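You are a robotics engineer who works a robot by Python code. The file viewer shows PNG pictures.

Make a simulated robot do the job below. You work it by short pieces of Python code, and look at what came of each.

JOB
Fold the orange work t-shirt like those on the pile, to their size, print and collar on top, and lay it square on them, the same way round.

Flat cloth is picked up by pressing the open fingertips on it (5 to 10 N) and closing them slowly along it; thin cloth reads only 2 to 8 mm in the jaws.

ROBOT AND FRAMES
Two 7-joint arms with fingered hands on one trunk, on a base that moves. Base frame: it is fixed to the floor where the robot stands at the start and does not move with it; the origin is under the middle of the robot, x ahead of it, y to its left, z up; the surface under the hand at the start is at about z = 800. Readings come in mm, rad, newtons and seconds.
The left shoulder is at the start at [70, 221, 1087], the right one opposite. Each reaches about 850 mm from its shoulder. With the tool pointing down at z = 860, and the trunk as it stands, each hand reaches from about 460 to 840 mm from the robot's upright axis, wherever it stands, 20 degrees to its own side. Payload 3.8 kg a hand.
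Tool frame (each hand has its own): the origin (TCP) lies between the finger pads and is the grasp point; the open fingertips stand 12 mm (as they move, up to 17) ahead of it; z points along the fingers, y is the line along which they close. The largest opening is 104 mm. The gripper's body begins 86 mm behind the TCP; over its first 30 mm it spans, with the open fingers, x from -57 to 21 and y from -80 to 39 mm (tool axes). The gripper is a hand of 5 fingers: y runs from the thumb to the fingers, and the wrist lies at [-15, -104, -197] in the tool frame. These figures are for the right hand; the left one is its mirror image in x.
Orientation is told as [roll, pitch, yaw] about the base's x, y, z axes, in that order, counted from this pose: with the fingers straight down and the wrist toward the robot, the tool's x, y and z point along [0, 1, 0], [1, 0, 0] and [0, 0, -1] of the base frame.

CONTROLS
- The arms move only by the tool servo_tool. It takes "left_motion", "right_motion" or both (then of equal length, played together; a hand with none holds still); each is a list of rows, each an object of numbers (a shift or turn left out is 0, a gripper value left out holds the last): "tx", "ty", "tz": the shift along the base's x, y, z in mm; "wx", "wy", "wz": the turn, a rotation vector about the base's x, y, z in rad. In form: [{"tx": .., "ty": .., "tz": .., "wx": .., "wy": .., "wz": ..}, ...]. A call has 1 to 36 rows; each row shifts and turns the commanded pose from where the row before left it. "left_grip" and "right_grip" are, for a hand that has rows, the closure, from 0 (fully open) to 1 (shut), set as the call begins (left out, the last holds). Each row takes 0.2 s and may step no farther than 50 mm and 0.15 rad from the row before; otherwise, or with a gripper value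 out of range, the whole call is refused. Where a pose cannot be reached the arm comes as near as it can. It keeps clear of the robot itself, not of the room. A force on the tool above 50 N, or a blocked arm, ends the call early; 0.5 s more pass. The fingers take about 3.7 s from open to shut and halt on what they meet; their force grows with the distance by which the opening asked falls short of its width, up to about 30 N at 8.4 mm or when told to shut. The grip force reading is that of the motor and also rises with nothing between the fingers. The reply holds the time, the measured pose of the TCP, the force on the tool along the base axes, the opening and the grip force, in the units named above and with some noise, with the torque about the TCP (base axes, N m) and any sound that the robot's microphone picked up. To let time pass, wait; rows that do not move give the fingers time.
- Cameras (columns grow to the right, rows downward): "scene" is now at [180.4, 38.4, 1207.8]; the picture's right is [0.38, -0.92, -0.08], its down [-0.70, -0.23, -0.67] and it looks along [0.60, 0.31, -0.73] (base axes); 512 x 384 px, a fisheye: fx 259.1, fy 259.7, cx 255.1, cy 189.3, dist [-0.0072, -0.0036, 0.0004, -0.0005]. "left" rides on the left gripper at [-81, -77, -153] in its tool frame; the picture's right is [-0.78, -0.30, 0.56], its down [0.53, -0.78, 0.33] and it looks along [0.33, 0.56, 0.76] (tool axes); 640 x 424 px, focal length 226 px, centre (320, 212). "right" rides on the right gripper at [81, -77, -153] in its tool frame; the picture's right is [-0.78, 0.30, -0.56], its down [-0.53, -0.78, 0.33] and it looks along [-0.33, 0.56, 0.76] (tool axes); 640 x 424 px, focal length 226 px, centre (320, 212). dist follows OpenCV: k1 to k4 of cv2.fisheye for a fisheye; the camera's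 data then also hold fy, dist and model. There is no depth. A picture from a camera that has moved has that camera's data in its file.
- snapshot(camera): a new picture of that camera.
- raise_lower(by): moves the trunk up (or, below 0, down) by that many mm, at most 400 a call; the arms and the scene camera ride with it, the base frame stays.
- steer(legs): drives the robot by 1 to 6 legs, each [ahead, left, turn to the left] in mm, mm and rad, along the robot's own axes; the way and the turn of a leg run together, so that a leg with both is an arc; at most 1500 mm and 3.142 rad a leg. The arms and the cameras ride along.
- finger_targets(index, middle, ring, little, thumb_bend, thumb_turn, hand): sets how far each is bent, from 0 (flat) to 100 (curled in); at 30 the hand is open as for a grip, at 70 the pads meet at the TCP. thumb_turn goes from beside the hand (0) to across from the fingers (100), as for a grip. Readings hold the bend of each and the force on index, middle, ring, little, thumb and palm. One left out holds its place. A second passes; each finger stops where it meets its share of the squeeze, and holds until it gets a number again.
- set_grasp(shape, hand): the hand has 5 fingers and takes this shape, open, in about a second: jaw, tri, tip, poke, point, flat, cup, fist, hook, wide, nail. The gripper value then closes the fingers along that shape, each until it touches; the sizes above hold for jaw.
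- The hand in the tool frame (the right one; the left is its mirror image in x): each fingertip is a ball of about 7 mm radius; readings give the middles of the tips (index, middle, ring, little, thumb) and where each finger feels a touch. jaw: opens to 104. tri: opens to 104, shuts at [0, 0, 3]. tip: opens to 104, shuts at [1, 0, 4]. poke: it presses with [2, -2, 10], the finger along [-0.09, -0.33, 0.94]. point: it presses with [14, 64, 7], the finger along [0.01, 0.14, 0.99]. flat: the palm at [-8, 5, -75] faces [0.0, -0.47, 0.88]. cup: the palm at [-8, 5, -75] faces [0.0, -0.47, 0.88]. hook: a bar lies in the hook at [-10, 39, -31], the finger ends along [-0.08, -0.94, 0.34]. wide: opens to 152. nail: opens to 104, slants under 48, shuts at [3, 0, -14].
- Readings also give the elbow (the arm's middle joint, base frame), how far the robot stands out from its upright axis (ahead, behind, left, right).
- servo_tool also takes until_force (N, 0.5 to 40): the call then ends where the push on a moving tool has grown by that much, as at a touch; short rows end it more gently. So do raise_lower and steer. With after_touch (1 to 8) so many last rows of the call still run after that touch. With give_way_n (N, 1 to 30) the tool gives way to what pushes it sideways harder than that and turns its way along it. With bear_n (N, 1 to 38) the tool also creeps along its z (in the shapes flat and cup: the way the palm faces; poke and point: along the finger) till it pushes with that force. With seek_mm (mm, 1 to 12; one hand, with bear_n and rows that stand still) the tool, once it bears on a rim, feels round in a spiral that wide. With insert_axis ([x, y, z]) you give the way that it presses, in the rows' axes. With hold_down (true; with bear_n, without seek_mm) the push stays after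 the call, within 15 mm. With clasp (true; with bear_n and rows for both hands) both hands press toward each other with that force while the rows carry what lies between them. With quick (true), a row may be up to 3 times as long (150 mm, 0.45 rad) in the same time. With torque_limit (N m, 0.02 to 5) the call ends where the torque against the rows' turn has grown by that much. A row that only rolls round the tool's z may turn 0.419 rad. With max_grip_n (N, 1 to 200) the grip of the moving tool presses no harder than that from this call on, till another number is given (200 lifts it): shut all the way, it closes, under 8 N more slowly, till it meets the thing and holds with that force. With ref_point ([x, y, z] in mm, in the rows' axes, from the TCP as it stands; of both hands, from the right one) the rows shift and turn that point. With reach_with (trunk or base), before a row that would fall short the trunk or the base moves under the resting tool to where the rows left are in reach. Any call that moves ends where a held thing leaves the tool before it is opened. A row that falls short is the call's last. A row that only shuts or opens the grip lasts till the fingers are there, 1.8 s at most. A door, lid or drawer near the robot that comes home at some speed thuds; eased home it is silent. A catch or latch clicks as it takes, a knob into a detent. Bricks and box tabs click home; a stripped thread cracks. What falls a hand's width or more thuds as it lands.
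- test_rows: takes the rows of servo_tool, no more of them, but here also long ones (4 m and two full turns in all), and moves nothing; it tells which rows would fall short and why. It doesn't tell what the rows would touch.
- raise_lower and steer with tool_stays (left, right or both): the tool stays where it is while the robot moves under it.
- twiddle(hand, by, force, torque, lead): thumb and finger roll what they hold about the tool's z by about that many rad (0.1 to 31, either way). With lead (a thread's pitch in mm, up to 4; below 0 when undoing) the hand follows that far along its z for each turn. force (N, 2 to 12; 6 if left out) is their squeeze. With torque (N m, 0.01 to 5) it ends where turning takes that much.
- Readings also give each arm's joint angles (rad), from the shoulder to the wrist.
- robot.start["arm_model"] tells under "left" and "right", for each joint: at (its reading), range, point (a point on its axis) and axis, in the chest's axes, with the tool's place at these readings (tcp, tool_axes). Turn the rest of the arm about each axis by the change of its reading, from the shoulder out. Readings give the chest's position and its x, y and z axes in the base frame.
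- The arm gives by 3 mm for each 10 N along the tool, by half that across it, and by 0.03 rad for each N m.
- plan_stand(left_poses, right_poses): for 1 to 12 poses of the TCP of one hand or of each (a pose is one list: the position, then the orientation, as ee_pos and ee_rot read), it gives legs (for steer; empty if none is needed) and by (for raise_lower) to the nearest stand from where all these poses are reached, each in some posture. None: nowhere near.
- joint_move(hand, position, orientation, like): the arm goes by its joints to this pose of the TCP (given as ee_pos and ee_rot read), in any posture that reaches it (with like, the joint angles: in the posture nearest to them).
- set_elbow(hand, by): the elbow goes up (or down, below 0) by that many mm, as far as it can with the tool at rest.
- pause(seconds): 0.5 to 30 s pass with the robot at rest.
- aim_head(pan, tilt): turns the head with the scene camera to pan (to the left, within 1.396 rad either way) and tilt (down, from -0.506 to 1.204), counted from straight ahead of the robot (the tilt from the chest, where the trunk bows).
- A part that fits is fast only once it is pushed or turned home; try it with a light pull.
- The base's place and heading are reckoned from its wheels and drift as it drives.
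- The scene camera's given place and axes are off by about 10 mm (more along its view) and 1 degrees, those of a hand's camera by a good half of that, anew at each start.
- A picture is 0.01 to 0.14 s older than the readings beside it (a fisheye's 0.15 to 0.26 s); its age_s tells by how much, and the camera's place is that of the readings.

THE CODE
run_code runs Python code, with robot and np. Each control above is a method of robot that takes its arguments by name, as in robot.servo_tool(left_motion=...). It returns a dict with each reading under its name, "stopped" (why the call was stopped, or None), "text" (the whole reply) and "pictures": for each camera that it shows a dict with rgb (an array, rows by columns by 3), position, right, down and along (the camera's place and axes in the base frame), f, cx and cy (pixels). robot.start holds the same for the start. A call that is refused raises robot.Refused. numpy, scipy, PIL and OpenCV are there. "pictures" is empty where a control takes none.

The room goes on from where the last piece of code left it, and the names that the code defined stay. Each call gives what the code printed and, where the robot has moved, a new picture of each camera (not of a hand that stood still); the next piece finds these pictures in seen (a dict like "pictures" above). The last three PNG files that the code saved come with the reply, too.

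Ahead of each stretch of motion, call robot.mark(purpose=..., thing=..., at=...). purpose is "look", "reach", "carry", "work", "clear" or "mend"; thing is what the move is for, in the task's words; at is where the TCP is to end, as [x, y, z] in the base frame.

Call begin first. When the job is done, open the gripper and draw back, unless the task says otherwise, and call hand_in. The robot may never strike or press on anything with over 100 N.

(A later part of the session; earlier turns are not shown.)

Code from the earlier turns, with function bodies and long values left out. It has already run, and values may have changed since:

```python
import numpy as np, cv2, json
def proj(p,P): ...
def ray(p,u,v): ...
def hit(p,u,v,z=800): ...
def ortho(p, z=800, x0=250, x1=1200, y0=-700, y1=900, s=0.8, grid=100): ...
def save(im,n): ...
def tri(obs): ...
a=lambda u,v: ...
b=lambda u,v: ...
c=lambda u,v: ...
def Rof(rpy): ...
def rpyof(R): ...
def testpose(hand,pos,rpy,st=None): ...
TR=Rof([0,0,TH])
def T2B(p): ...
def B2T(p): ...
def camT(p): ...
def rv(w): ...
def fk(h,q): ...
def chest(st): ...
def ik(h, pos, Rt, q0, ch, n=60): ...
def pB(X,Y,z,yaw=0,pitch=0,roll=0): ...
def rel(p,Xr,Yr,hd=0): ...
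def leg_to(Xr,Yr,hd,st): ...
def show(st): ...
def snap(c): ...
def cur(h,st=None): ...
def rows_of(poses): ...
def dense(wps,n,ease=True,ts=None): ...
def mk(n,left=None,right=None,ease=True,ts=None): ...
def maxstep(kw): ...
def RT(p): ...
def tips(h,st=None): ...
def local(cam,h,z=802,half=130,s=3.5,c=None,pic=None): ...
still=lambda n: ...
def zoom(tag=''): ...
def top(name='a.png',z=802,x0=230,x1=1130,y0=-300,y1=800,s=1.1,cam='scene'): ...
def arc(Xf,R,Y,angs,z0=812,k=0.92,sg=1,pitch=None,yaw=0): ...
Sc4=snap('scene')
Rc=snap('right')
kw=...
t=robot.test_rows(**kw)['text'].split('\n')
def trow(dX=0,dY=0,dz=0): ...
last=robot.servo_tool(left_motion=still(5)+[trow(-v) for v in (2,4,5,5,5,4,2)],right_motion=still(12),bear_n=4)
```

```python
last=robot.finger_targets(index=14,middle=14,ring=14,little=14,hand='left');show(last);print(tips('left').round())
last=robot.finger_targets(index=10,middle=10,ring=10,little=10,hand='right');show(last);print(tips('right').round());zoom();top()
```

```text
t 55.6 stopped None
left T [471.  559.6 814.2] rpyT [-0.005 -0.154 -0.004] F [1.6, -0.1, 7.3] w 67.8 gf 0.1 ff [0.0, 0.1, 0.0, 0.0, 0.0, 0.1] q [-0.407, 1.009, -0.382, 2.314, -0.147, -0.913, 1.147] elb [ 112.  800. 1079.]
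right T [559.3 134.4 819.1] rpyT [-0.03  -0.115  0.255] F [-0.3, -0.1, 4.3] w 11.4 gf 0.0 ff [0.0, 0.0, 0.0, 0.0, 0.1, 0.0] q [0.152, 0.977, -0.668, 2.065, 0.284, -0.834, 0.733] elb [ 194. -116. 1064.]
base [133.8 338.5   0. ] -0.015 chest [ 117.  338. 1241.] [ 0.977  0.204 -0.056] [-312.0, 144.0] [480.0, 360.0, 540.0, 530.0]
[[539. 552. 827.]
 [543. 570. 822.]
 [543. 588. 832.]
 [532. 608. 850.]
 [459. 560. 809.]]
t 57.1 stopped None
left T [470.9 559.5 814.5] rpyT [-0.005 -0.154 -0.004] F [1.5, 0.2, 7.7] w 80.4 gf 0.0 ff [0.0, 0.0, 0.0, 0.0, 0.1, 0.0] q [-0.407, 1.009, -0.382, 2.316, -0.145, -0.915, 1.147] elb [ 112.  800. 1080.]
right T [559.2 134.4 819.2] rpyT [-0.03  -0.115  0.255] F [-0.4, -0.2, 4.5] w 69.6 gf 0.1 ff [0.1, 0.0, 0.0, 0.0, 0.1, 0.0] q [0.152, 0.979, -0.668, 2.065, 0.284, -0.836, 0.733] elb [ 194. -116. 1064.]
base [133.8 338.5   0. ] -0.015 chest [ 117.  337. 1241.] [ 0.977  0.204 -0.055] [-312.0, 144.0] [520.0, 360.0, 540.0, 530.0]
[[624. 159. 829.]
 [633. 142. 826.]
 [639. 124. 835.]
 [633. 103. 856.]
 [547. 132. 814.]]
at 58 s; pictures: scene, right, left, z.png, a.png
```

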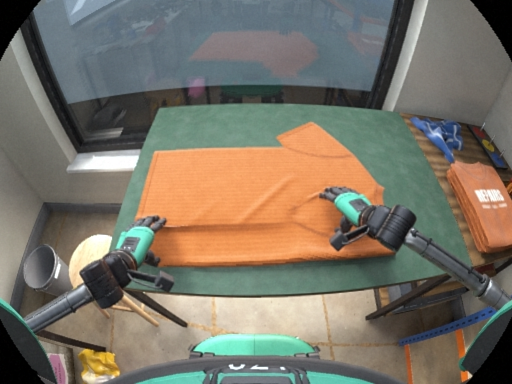

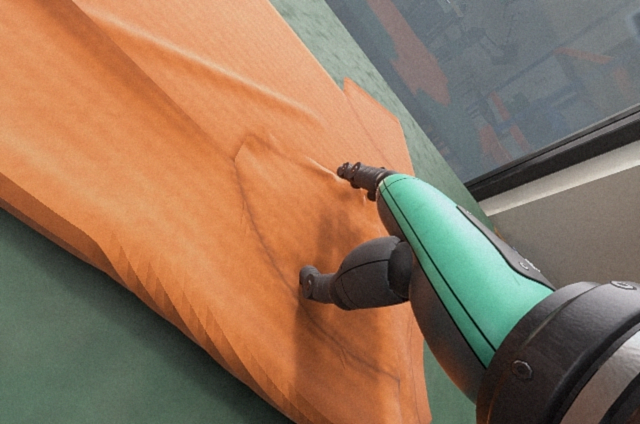

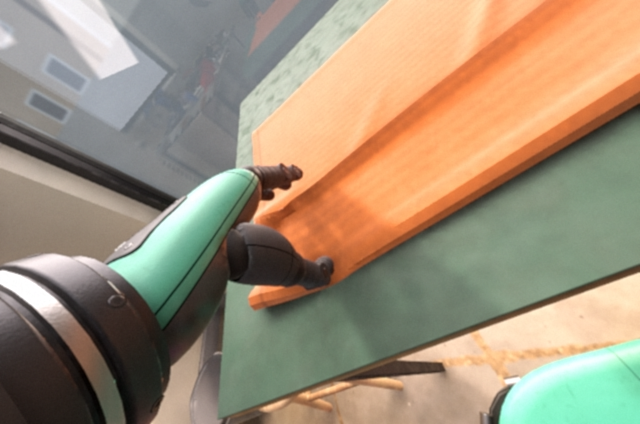

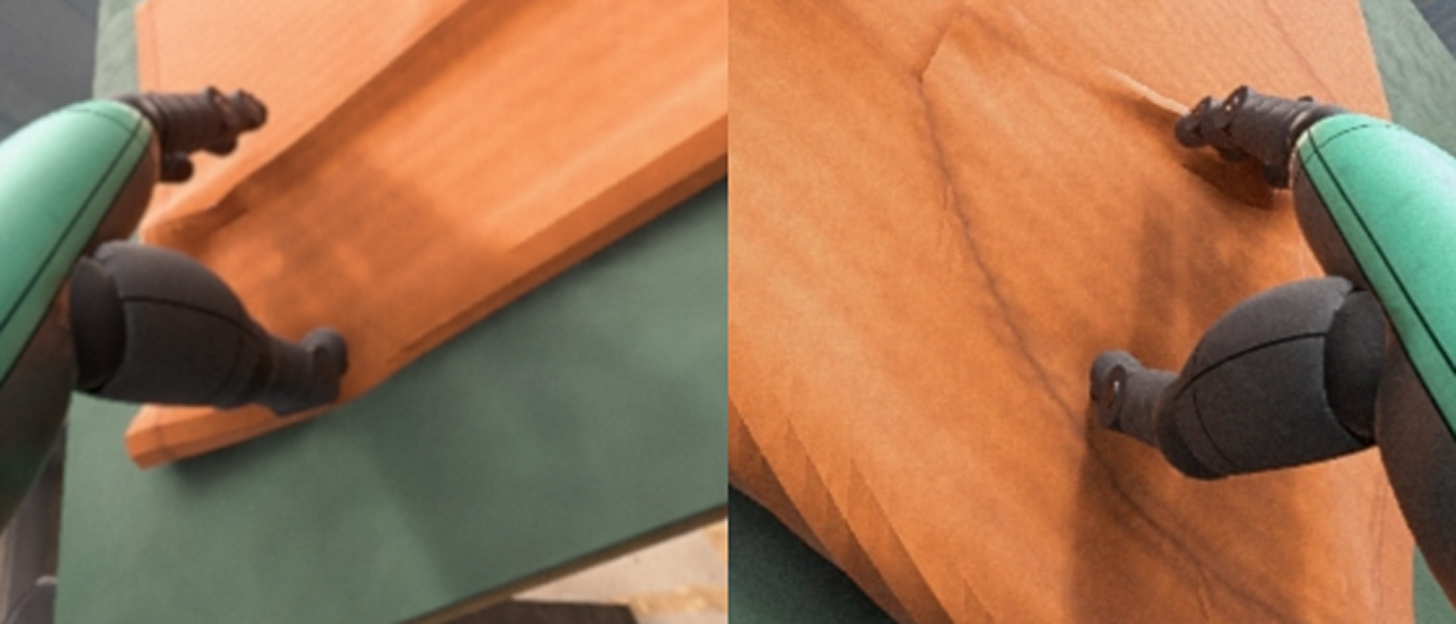

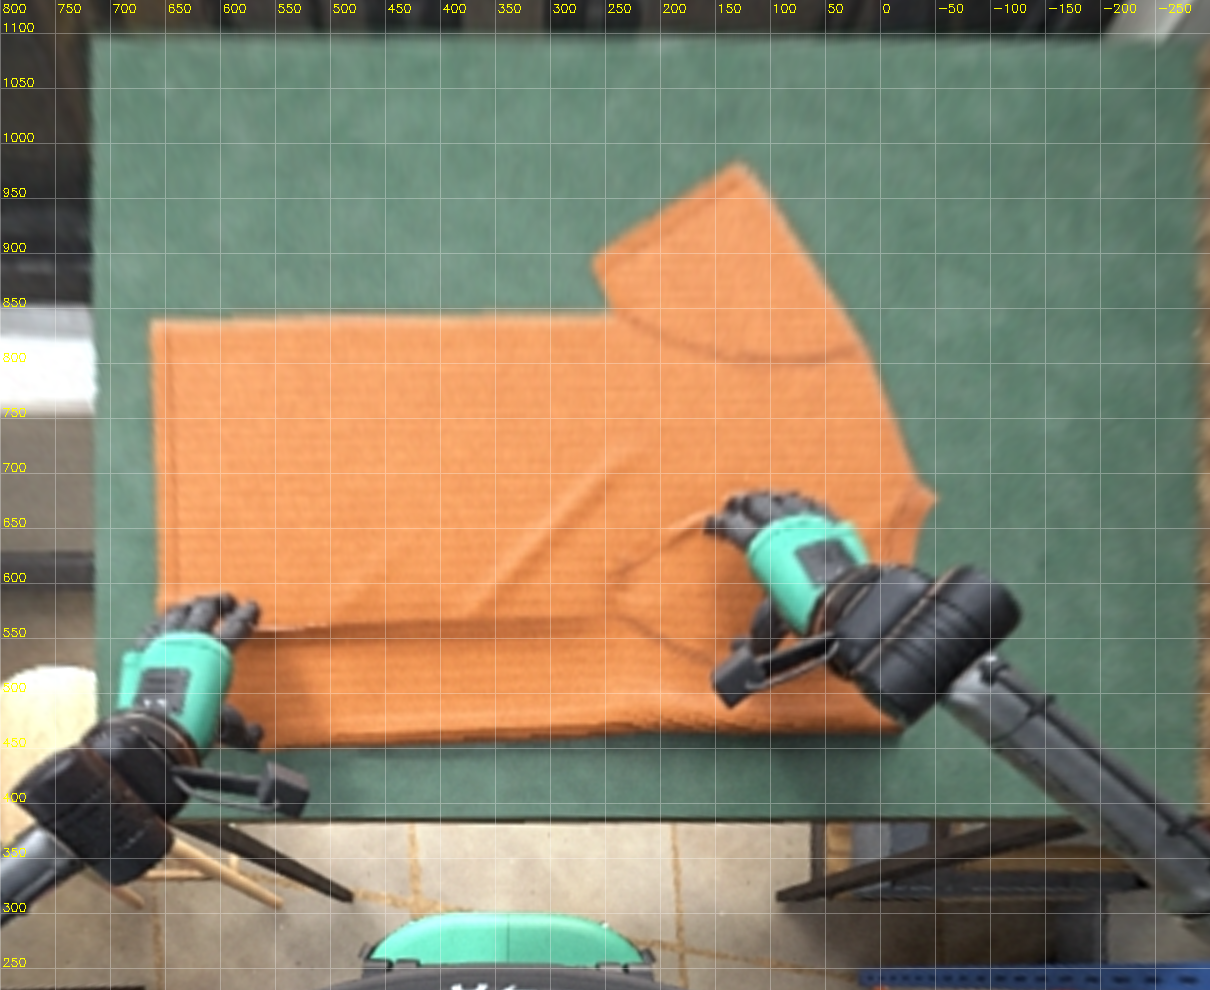

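```python
robot.mark(purpose="clear",thing="near side of the t-shirt",at=pB(720,150,900)[:3])
kw=mk(12,left=[pB(473,560,826,0,-.1),pB(505,565,840,0,0),pB(660,615,900,0,0)],right=[pB(561,135,828,.255,-.05),pB(600,145,834,.255,.08),pB(740,150,905,.3,0)],ts=[0,.2,.5,1]);print(maxstep(kw))
t=robot.test_rows(**kw)['text'].split('\n');print(t[0])
if t[0].startswith('every'):
    last=robot.servo_tool(**kw);show(last)
    robot.mark(purpose="reach",thing="far hem corner and sleeve of the t-shirt",at=pB(931,150,815)[:3])
    last=robot.raise_lower(by=-140,tool_stays='both');show(last);top()
import os;print(os.listdir('.'))
```

```text
{'left_motion': (np.float64(33.7), np.float64(0.034)), 'right_motion': (np.float64(30.1), np.float64(0.044))}
every row is in reach
t 60.7 stopped None
left T [658.4 615.9 896.5] rpyT [0.007 0.005 0.007] F [0.3, 0.1, -0.1] w 86.7 gf 0.0 ff [0.1, 0.0, 0.1, 0.1, 0.0, 0.0] q [0.414, 0.84, -0.45, 1.826, 0.586, -1.185, 0.546] elb [ 258.  767. 1057.]
right T [739.9 151.2 903.9] rpyT [0.    0.    0.294] F [0.0, -0.2, -0.2] w 87.3 gf 0.1 ff [0.1, 0.0, 0.0, 0.1, 0.0, 0.0] q [0.813, 0.576, -0.728, 1.428, 0.733, -1.098, 0.218] elb [ 346.  -28. 1069.]
base [133.8 338.5   0. ] -0.015 chest [ 118.  338. 1241.] [ 0.977  0.204 -0.056] [-312.0, 144.0] [710.0, 360.0, 510.0, 440.0]
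t 63.5 stopped None
left T [658.6 615.9 896.6] rpyT [0.007 0.002 0.007] F [0.2, 0.1, -0.2] w 86.7 gf 0.0 ff [0.0, 0.0, 0.0, 0.0, 0.0, 0.0] q [0.682, 0.965, -0.269, 2.108, 0.815, -1.543, 0.592] elb [309. 792. 949.]
right T [740.2 150.5 904.2] rpyT [-0.    -0.002  0.293] F [0.0, 0.1, -0.3] w 87.3 gf 0.1 ff [0.0, 0.0, 0.1, 0.0, 0.1, 0.1] q [1.086, 0.675, -0.609, 1.74, 0.843, -1.461, 0.325] elb [395. -54. 956.]
base [133.8 338.5   0. ] -0.015 chest [ 161.  338. 1098.] [ 0.958  0.2   -0.207] [-172.0, 284.0] [710.0, 360.0, 540.0, 470.0]
['now.json', '.link', 'o_scene.png', '.new', 'a.png', '.mark', 'o_left.png', 'c.png', '.shown', 'z.png', 'printed.txt', 'pics', 'o_right.png', 'b.png']
at 64 s; pictures: scene, right, left, a.png
```

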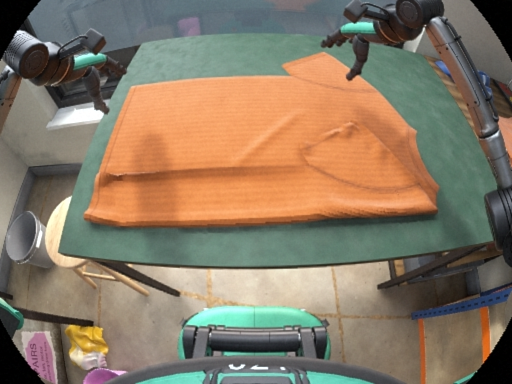

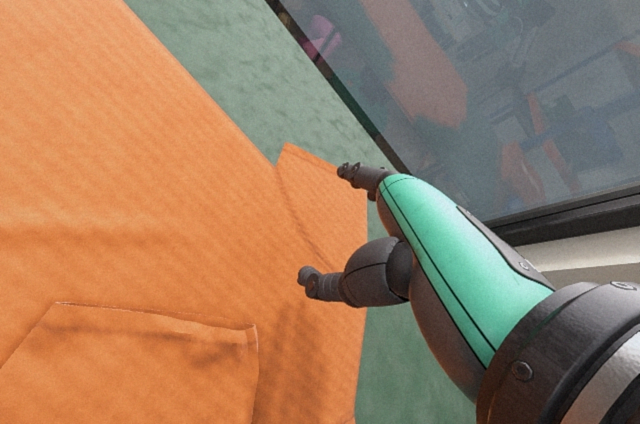

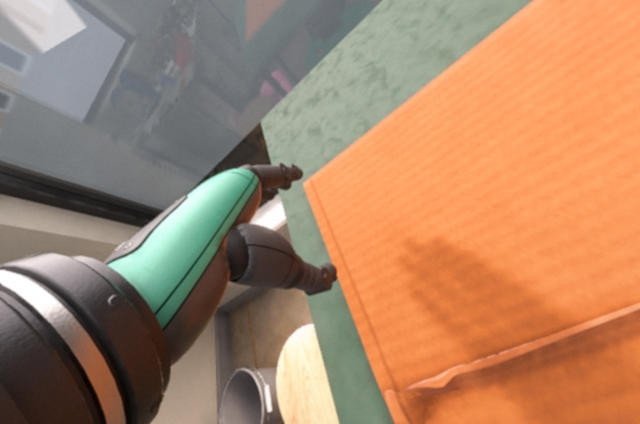

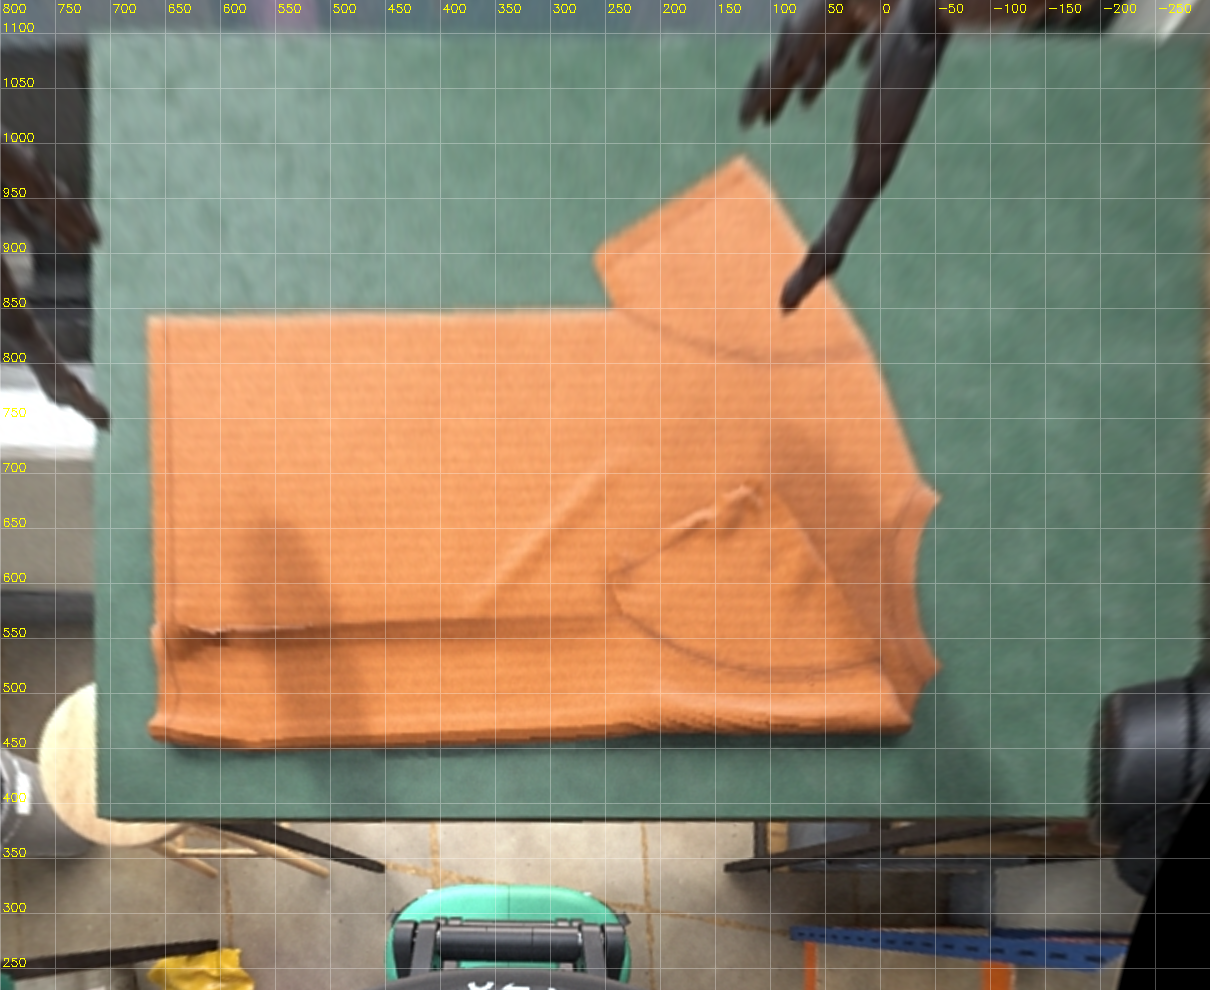

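```python
last=robot.steer(legs=[[60,0,0]]);show(last)
Lw=[pB(790,626,880,0),pB(811,627,858,0)];Rw=[pB(900,150,885,.35),pB(934,151,862,.42)]
kw=mk(10,left=Lw,right=Rw,ts=[0,.7,1]);print(maxstep(kw))
fut=dict(left_motion=rows_of([cur('left')]+Lw+[pB(811,627,809,0),pB(790,627,855,0,-.15),pB(727,627,870,0,-.3)]),right_motion=rows_of([cur('right')]+Rw+[pB(934,151,815,.42),pB(870,151,925,.42,-.15),pB(740,151,975,.42,-.3)]))
t=robot.test_rows(**fut)['text'].split('\n');print(t[0])
if t[0].startswith('every'):
    last=robot.servo_tool(**kw,left_grip=.72,right_grip=.72);show(last)
    save(local('left','left'),'a.png');save(local('right','right'),'b.png')
```

```text
t 64.8 stopped None
left T [717.9 615.9 896.6] rpyT [0.007 0.002 0.008] F [-0.2, 0.1, -0.2] w 86.7 gf 0.1 ff [0.0, 0.0, 0.0, 0.0, 0.0, 0.0] q [0.681, 0.963, -0.269, 2.107, 0.813, -1.541, 0.592] elb [368. 793. 949.]
right T [799.7 150.6 904.7] rpyT [ 0.    -0.004  0.293] F [-0.5, -0.6, -0.1] w 87.3 gf 0.0 ff [0.0, 0.0, 0.0, 0.0, 0.0, 0.1] q [1.087, 0.674, -0.611, 1.738, 0.845, -1.461, 0.325] elb [457. -56. 956.]
base [192.7 335.1   0. ] -0.008 chest [ 220.  337. 1098.] [ 0.958  0.201 -0.206] [-174.0, 282.0] [710.0, 370.0, 540.0, 470.0]
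{'left_motion': (np.float64(12.6), np.float64(0.002)), 'right_motion': (np.float64(17.3), np.float64(0.025))}
every row is in reach
t 67.9 stopped None
left T [811.8 626.5 857.8] rpyT [-0.002  0.    -0.001] F [0.1, 0.0, 0.1] w 28.2 gf 0.1 ff [0.1, 0.0, 0.0, 0.0, 0.1, 0.0] q [0.878, 0.777, -0.429, 1.705, 0.712, -1.398, 0.414] elb [420. 752. 937.]
right T [934.8 150.9 861.4] rpyT [0.    0.002 0.42 ] F [0.0, 0.0, 0.1] w 28.5 gf 0.1 ff [0.0, 0.1, 0.0, 0.0, 0.0, 0.0] q [1.374, 0.328, -0.674, 0.866, 0.881, -1.182, -0.185] elb [ 527.   36. 1000.]
base [193.1 335.2   0. ] -0.008 chest [ 222.  337. 1098.] [ 0.958  0.2   -0.208] [-174.0, 282.0] [810.0, 370.0, 490.0, 370.0]
at 68 s; pictures: scene, right, left, a.png, b.png
```

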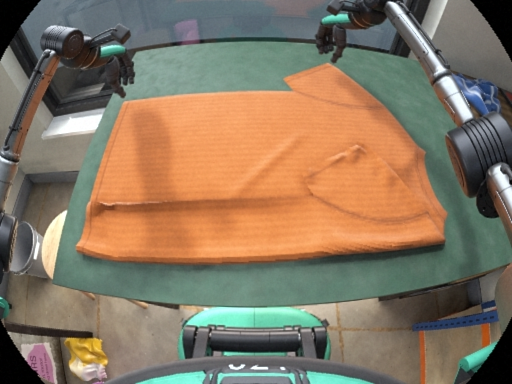

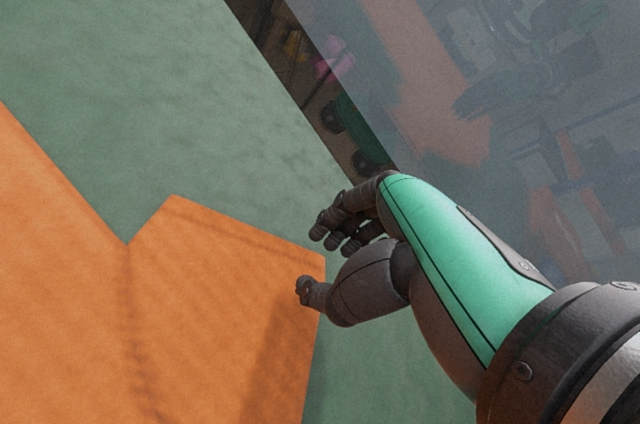

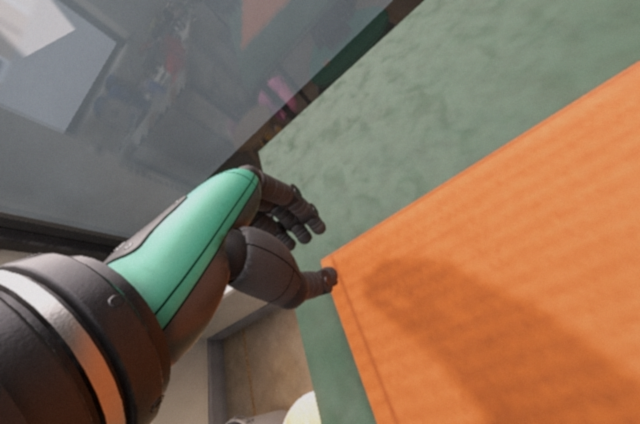

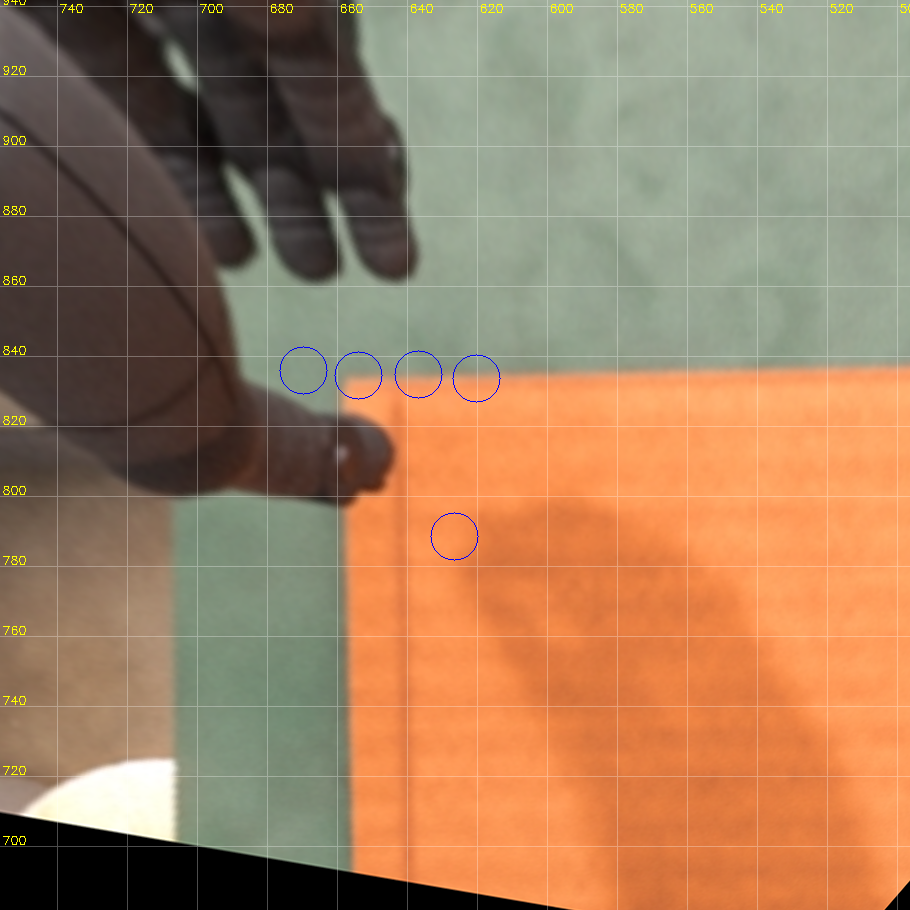

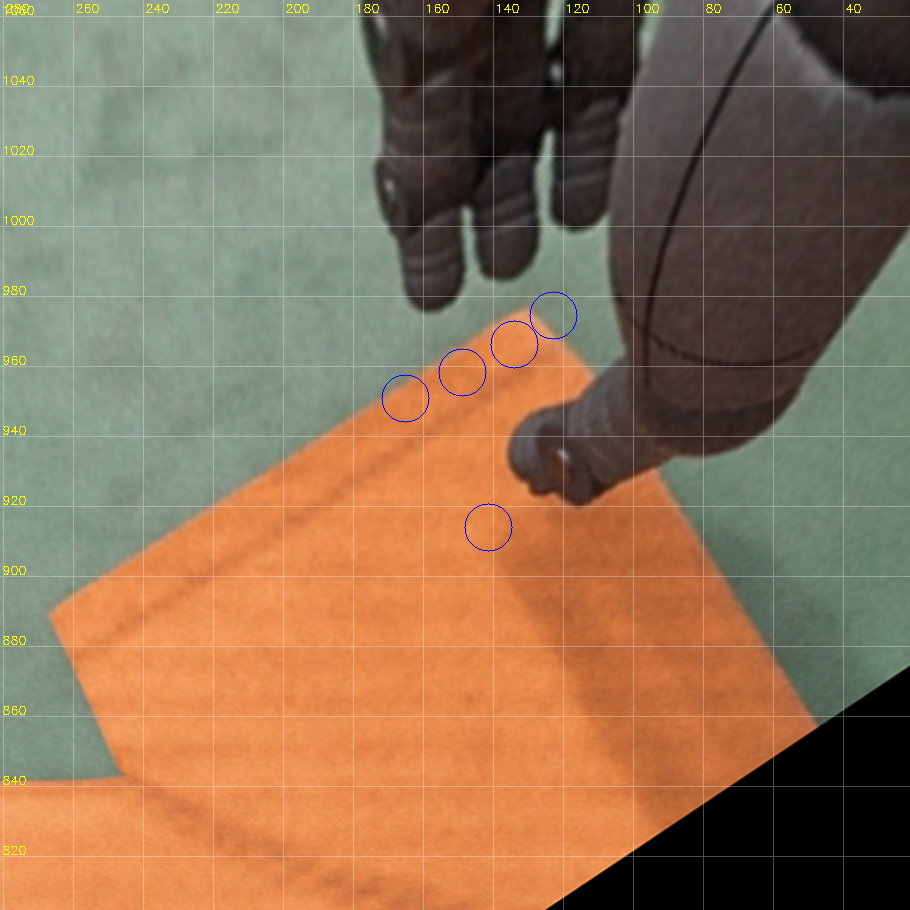

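```python
kw=mk(5,left=[pB(808.5,627,815,0)],right=[pB(935,153,820,.42)])
last=robot.servo_tool(**kw)
last=robot.servo_tool(left_motion=still(5),right_motion=still(5),bear_n=7);show(last)
if min(last['left_ft_force'][2],last['right_ft_force'][2])<5:
    last=robot.servo_tool(left_motion=still(4),right_motion=still(4),bear_n=7);show(last)
last=robot.servo_tool(left_motion=still(1)+[trow(-1.7)]*6+still(1),right_motion=still(1)+[trow(-1.55,-.7)]*6+still(1),bear_n=7,left_grip=1,right_grip=1);show(last);zoom();top()
```

```text
t 71.1 stopped None
left T [807.7 627.6 808.4] rpyT [-0.002 -0.002 -0.001] F [-0.3, -0.2, 7.0] w 28.8 gf 0.0 ff [0.0, 0.1, 0.1, 0.0, 0.1, 0.0] q [0.78, 0.773, -0.44, 1.684, 0.67, -1.288, 0.419] elb [404. 751. 922.]
right T [934.9 153.4 816.4] rpyT [ 0.    -0.005  0.42 ] F [0.3, -0.1, 6.8] w 27.9 gf 0.1 ff [0.0, 0.0, 0.0, 0.1, 0.1, 0.0] q [1.312, 0.305, -0.675, 0.819, 0.869, -1.089, -0.216] elb [522.  43. 983.]
base [193.1 335.2   0. ] -0.008 chest [ 220.  337. 1098.] [ 0.958  0.201 -0.206] [-174.0, 282.0] [810.0, 370.0, 490.0, 360.0]
t 74.8 stopped None
left T [798.  627.7 809.1] rpyT [-0.002 -0.007  0.   ] F [2.0, 0.1, 7.9] w 0.0 gf 29.9 ff [0.0, 0.0, 0.0, 0.0, 0.1, 0.0] q [0.744, 0.799, -0.424, 1.735, 0.672, -1.288, 0.438] elb [395. 757. 921.]
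right T [926.5 149.7 816.7] rpyT [ 0.    -0.007  0.42 ] F [1.3, 1.3, 6.5] w 0.0 gf 30.3 ff [0.0, 0.0, 0.0, 0.0, 0.1, 0.1] q [1.274, 0.346, -0.668, 0.909, 0.867, -1.11, -0.187] elb [516.  32. 975.]
base [193.1 335.2   0. ] -0.008 chest [ 221.  337. 1098.] [ 0.958  0.201 -0.206] [-174.0, 282.0] [780.0, 370.0, 500.0, 380.0]
at 75 s; pictures: scene, right, left, z.png, a.png
```

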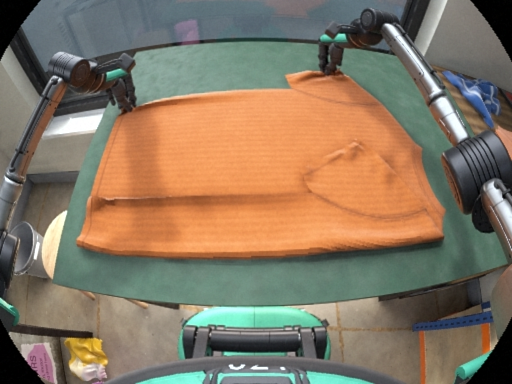

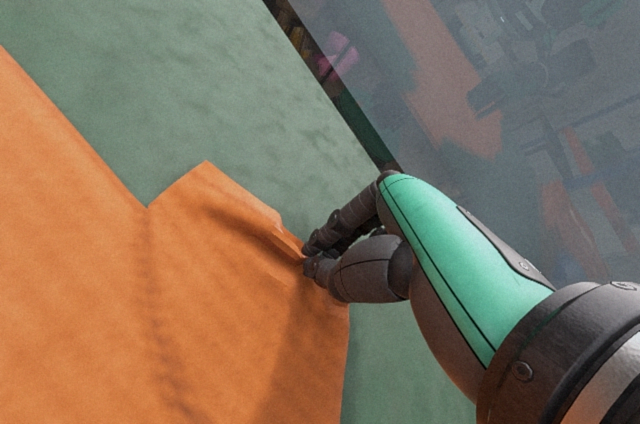

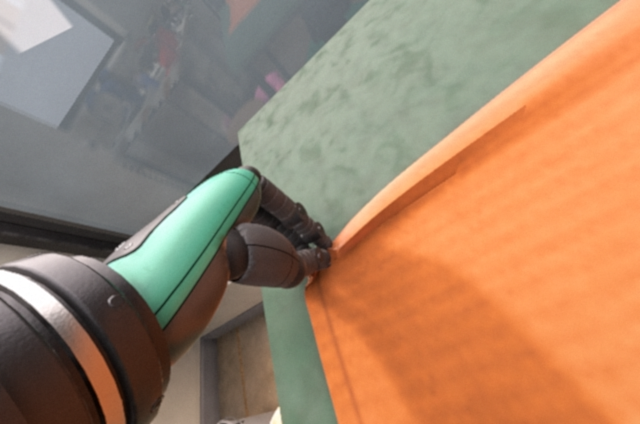

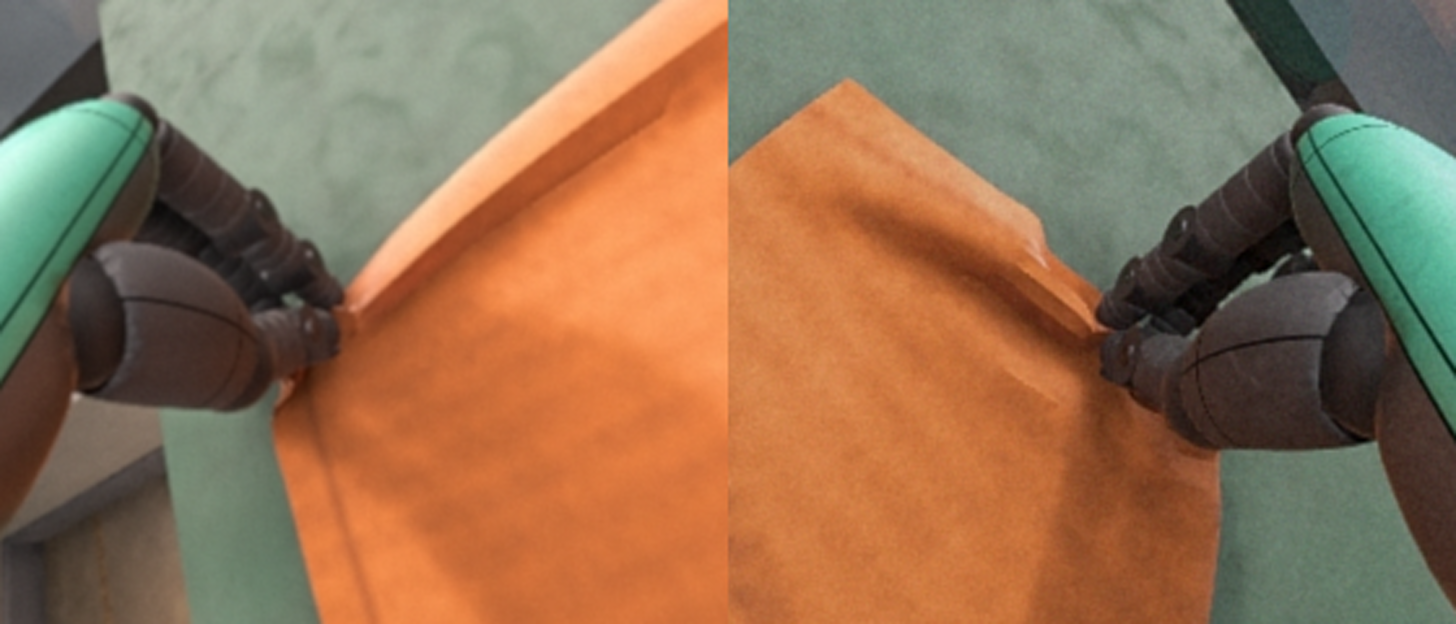

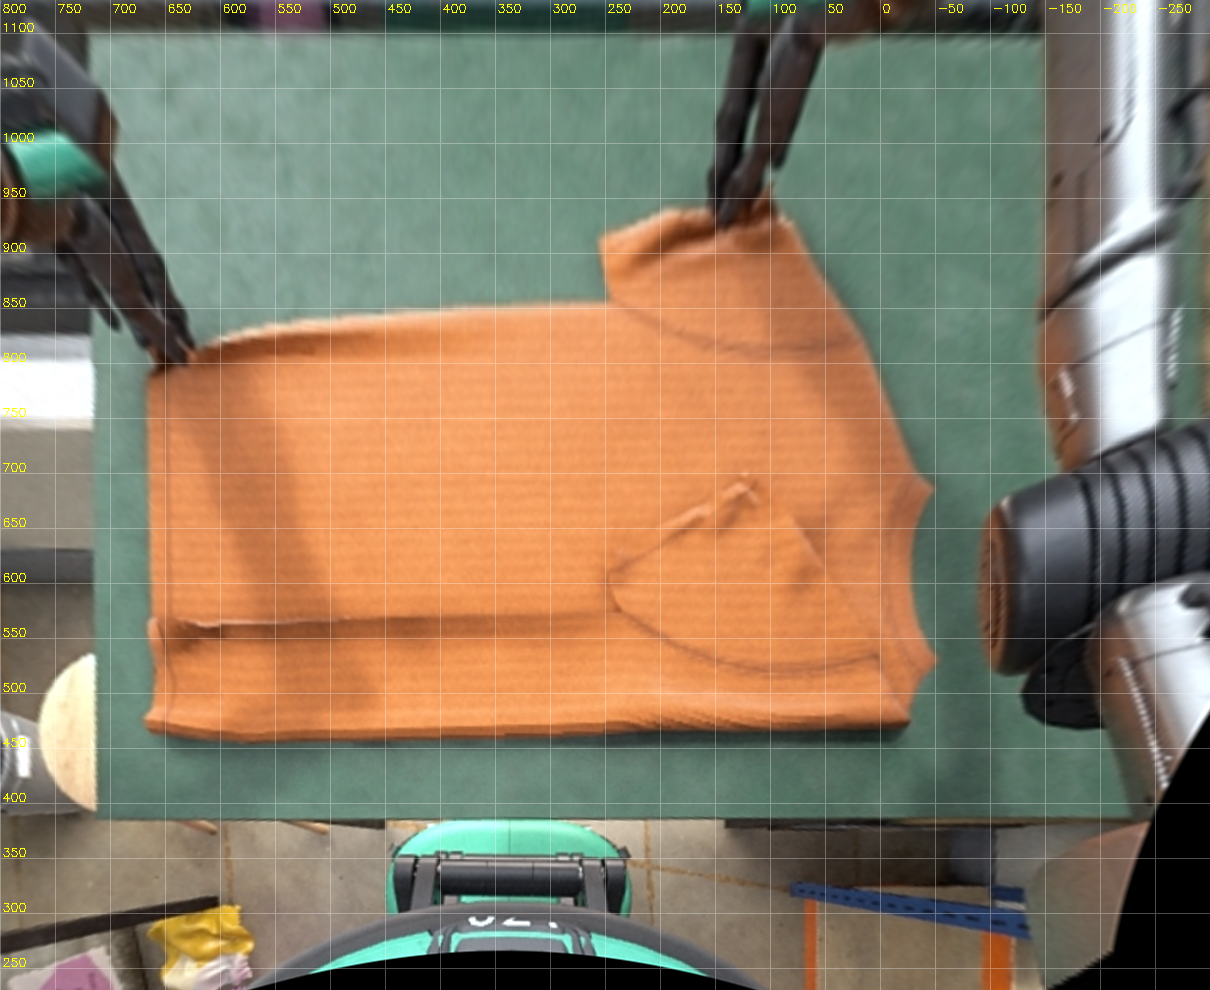

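```python
def pY(X,Y,z,yaw=0,pitch=0,roll=0):
    R=TR@Rof([roll,pitch,yaw]); return [float(v) for v in np.r_[T2B([X,Y,z]),rpyof(R)]]
robot.mark(purpose="work",thing="far side of the t-shirt, folded in",at=pB(563,150,840)[:3])
Lw=[pY(786,627.5,834,0,-.12),pY(763,627.5,854,0,-.27),pY(733,627,863,0,-.4)]
Rw=[pY(898,149,895,.34,-.12),pY(832,148,955,.18,-.27),pY(742,147,978,0,-.4)]
kw=mk(13,left=Lw,right=Rw);print(maxstep(kw))
t=robot.test_rows(**kw)['text'].split('\n')[0];print(t)
if t.startswith('every'):
    last=robot.servo_tool(**kw);show(last);zoom();top()
```

```text
{'left_motion': (np.float64(9.0), np.float64(0.042)), 'right_motion': (np.float64(26.8), np.float64(0.062))}
every row is in reach
t 77.8 stopped None
left T [732.8 625.7 858.6] rpyT [ 0.    -0.387  0.001] F [0.1, 0.5, 0.1] w 0.0 gf 30.1 ff [0.0, 0.0, 0.0, 0.1, 0.0, 0.1] q [0.147, 1.037, -0.054, 2.251, 0.422, -0.983, 0.757] elb [285. 808. 939.]
right T [741.3 145.9 972.2] rpyT [-0.    -0.391  0.   ] F [0.4, 0.6, -0.5] w 0.0 gf 29.8 ff [0.0, 0.0, 0.0, 0.1, 0.0, 0.0] q [0.836, 0.812, -0.456, 2.29, 0.443, -1.494, 0.782] elb [402. -89. 936.]
base [193.1 335.2   0. ] -0.008 chest [ 222.  337. 1098.] [ 0.958  0.2   -0.208] [-174.0, 282.0] [580.0, 370.0, 550.0, 500.0]
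at 79 s; pictures: scene, right, left, z.png, a.png
```

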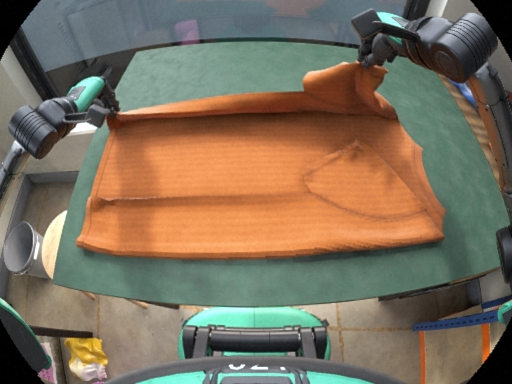

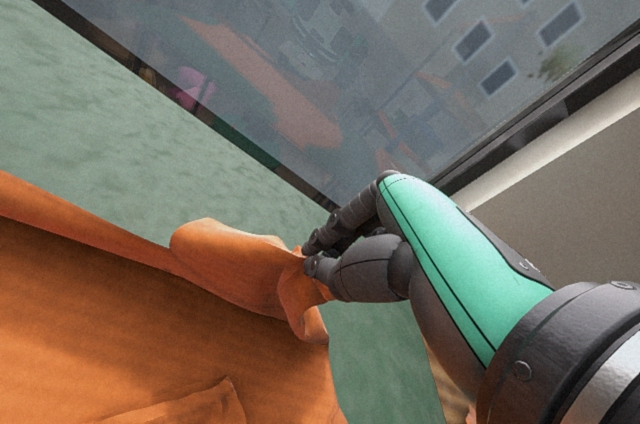

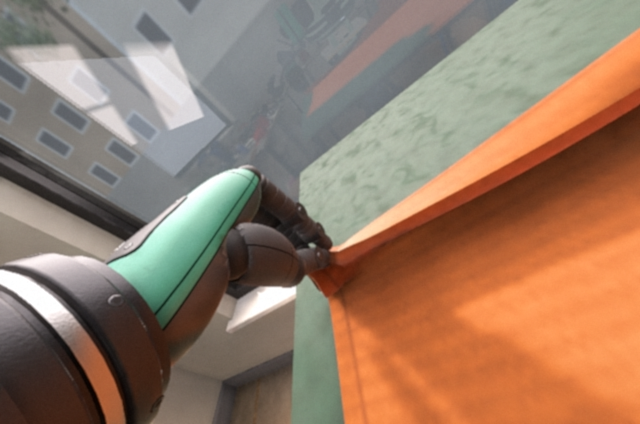

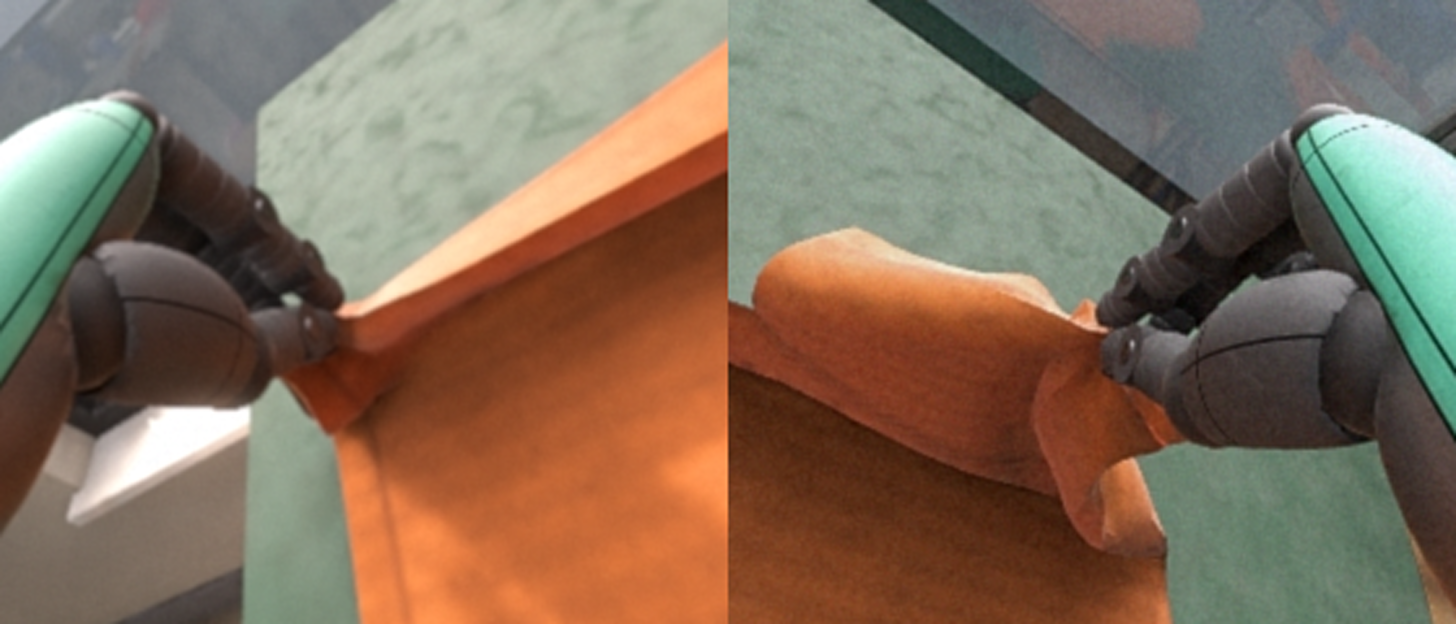

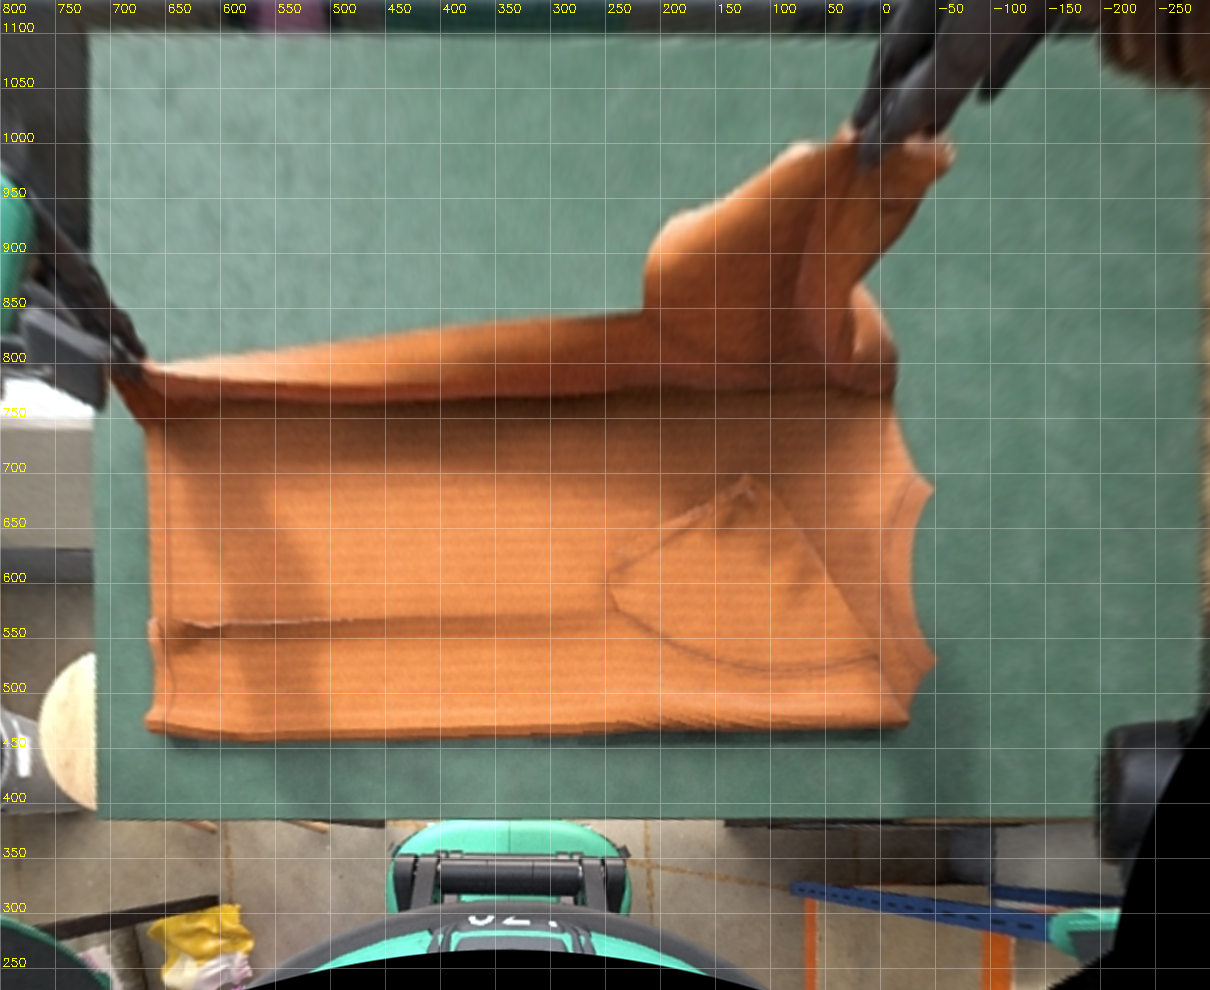

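```python
last=robot.steer(legs=[[-190,0,0]],tool_stays='both');show(last)
for pe in (-.8,-.7,-.6,-.5):
    d=pe+.4
    Lw=[pY(708,626,855,0,-.4+d*.3),pY(686,626,843,0,-.4+d*.7),pY(675,626,829,0,pe)]
    Rw=[pY(660,144,953,-.15,-.4+d*.3),pY(598,143,900,-.28,-.4+d*.7),pY(565,143,845,-.35,pe)]
    kw=mk(14,left=Lw,right=Rw);print(pe,maxstep(kw))
    t=robot.test_rows(**kw)['text'].split('\n');print(t[0])
    if t[0].startswith('every'): break
for h,w in (('left',Lw),('right',Rw)):
    q=last[h+'_joint angles']
    for p in dense([cur(h)]+w,14)[1:]: q,ep,er,P=ik(h,p[:3],RT(p),q,chest(last))
    print(h,q.round(2),ep,[B2T(x).round() for x in P[[3,5]]])
```

```text
t 83.5 stopped None
left T [733.6 628.1 858.4] rpyT [ 0.002 -0.395  0.006] F [-0.4, 0.0, -0.2] w 0.0 gf 30.3 ff [0.0, 0.0, 0.1, 0.1, 0.0, 0.0] q [0.906, 0.632, -0.463, 1.457, 0.45, -0.892, 0.4] elb [251. 720. 921.]
right T [743.1 148.  971.7] rpyT [-0.002 -0.393  0.003] F [0.2, 0.7, -0.7] w 0.0 gf 29.8 ff [0.0, 0.0, 0.0, 0.0, 0.0, 0.0] q [1.216, 0.476, -0.62, 1.466, 0.401, -1.175, 0.52] elb [309.  -3. 968.]
base [  3.1 336.8   0. ] -0.007 chest [  33.  339. 1098.] [ 0.957  0.202 -0.207] [-174.0, 282.0] [770.0, 360.0, 460.0, 420.0]
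-0.8 {'left_motion': (np.float64(7.1), np.float64(0.042)), 'right_motion': (np.float64(22.6), np.float64(0.054))}
every row is in reach
left [ 0.37  0.57 -0.19  1.75 -0.1  -0.42  0.69] 0.13324434897787837 [array([142., 712., 849.]), array([461., 641., 892.])]
right [ 0.5   0.7  -0.81  2.14 -0.69 -1.35  1.35] 0.0010732047970499383 [array([157., -55., 869.]), array([359., 202., 908.])]
at 84 s; pictures: scene
```

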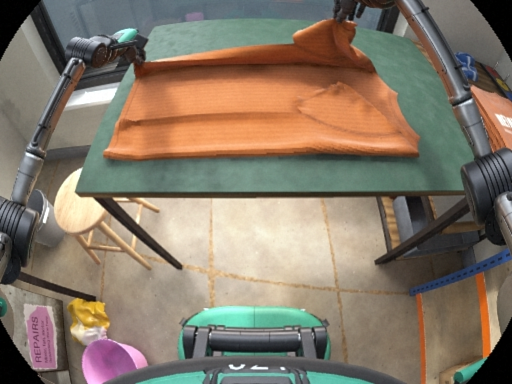

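```python
pe=-.72;d=pe+.4
Lw=[pY(708,627,855,0,-.4+d*.3),pY(687,627,843,0,-.4+d*.7),pY(677,627,829,0,pe)]
Rw=[pY(660,145,953,-.15,-.4+d*.3),pY(600,143,900,-.28,-.4+d*.7),pY(568,143,845,-.35,pe)]
last=robot.servo_tool(**mk(14,left=Lw,right=Rw));show(last);zoom();top(z=806)
```

```text
t 87.0 stopped None
left T [676.6 626.9 828.8] rpyT [-0.005 -0.719  0.003] F [-0.4, 0.6, 0.6] w 0.0 gf 30.2 ff [0.0, 0.0, 0.0, 0.0, 0.0, 0.1] q [0.419, 0.628, -0.237, 1.759, 0.023, -0.525, 0.653] elb [153. 725. 861.]
right T [568.2 143.1 845.1] rpyT [ 0.    -0.723 -0.351] F [0.4, 1.2, -0.6] w 0.0 gf 30.3 ff [0.0, 0.0, 0.0, 0.0, 0.0, 0.1] q [0.536, 0.696, -0.785, 2.147, -0.571, -1.375, 1.292] elb [166. -55. 872.]
base [  3.1 336.8   0. ] -0.007 chest [  33.  339. 1098.] [ 0.957  0.202 -0.208] [-174.0, 282.0] [690.0, 360.0, 460.0, 460.0]
at 87 s; pictures: scene, right, left, z.png, a.png
```

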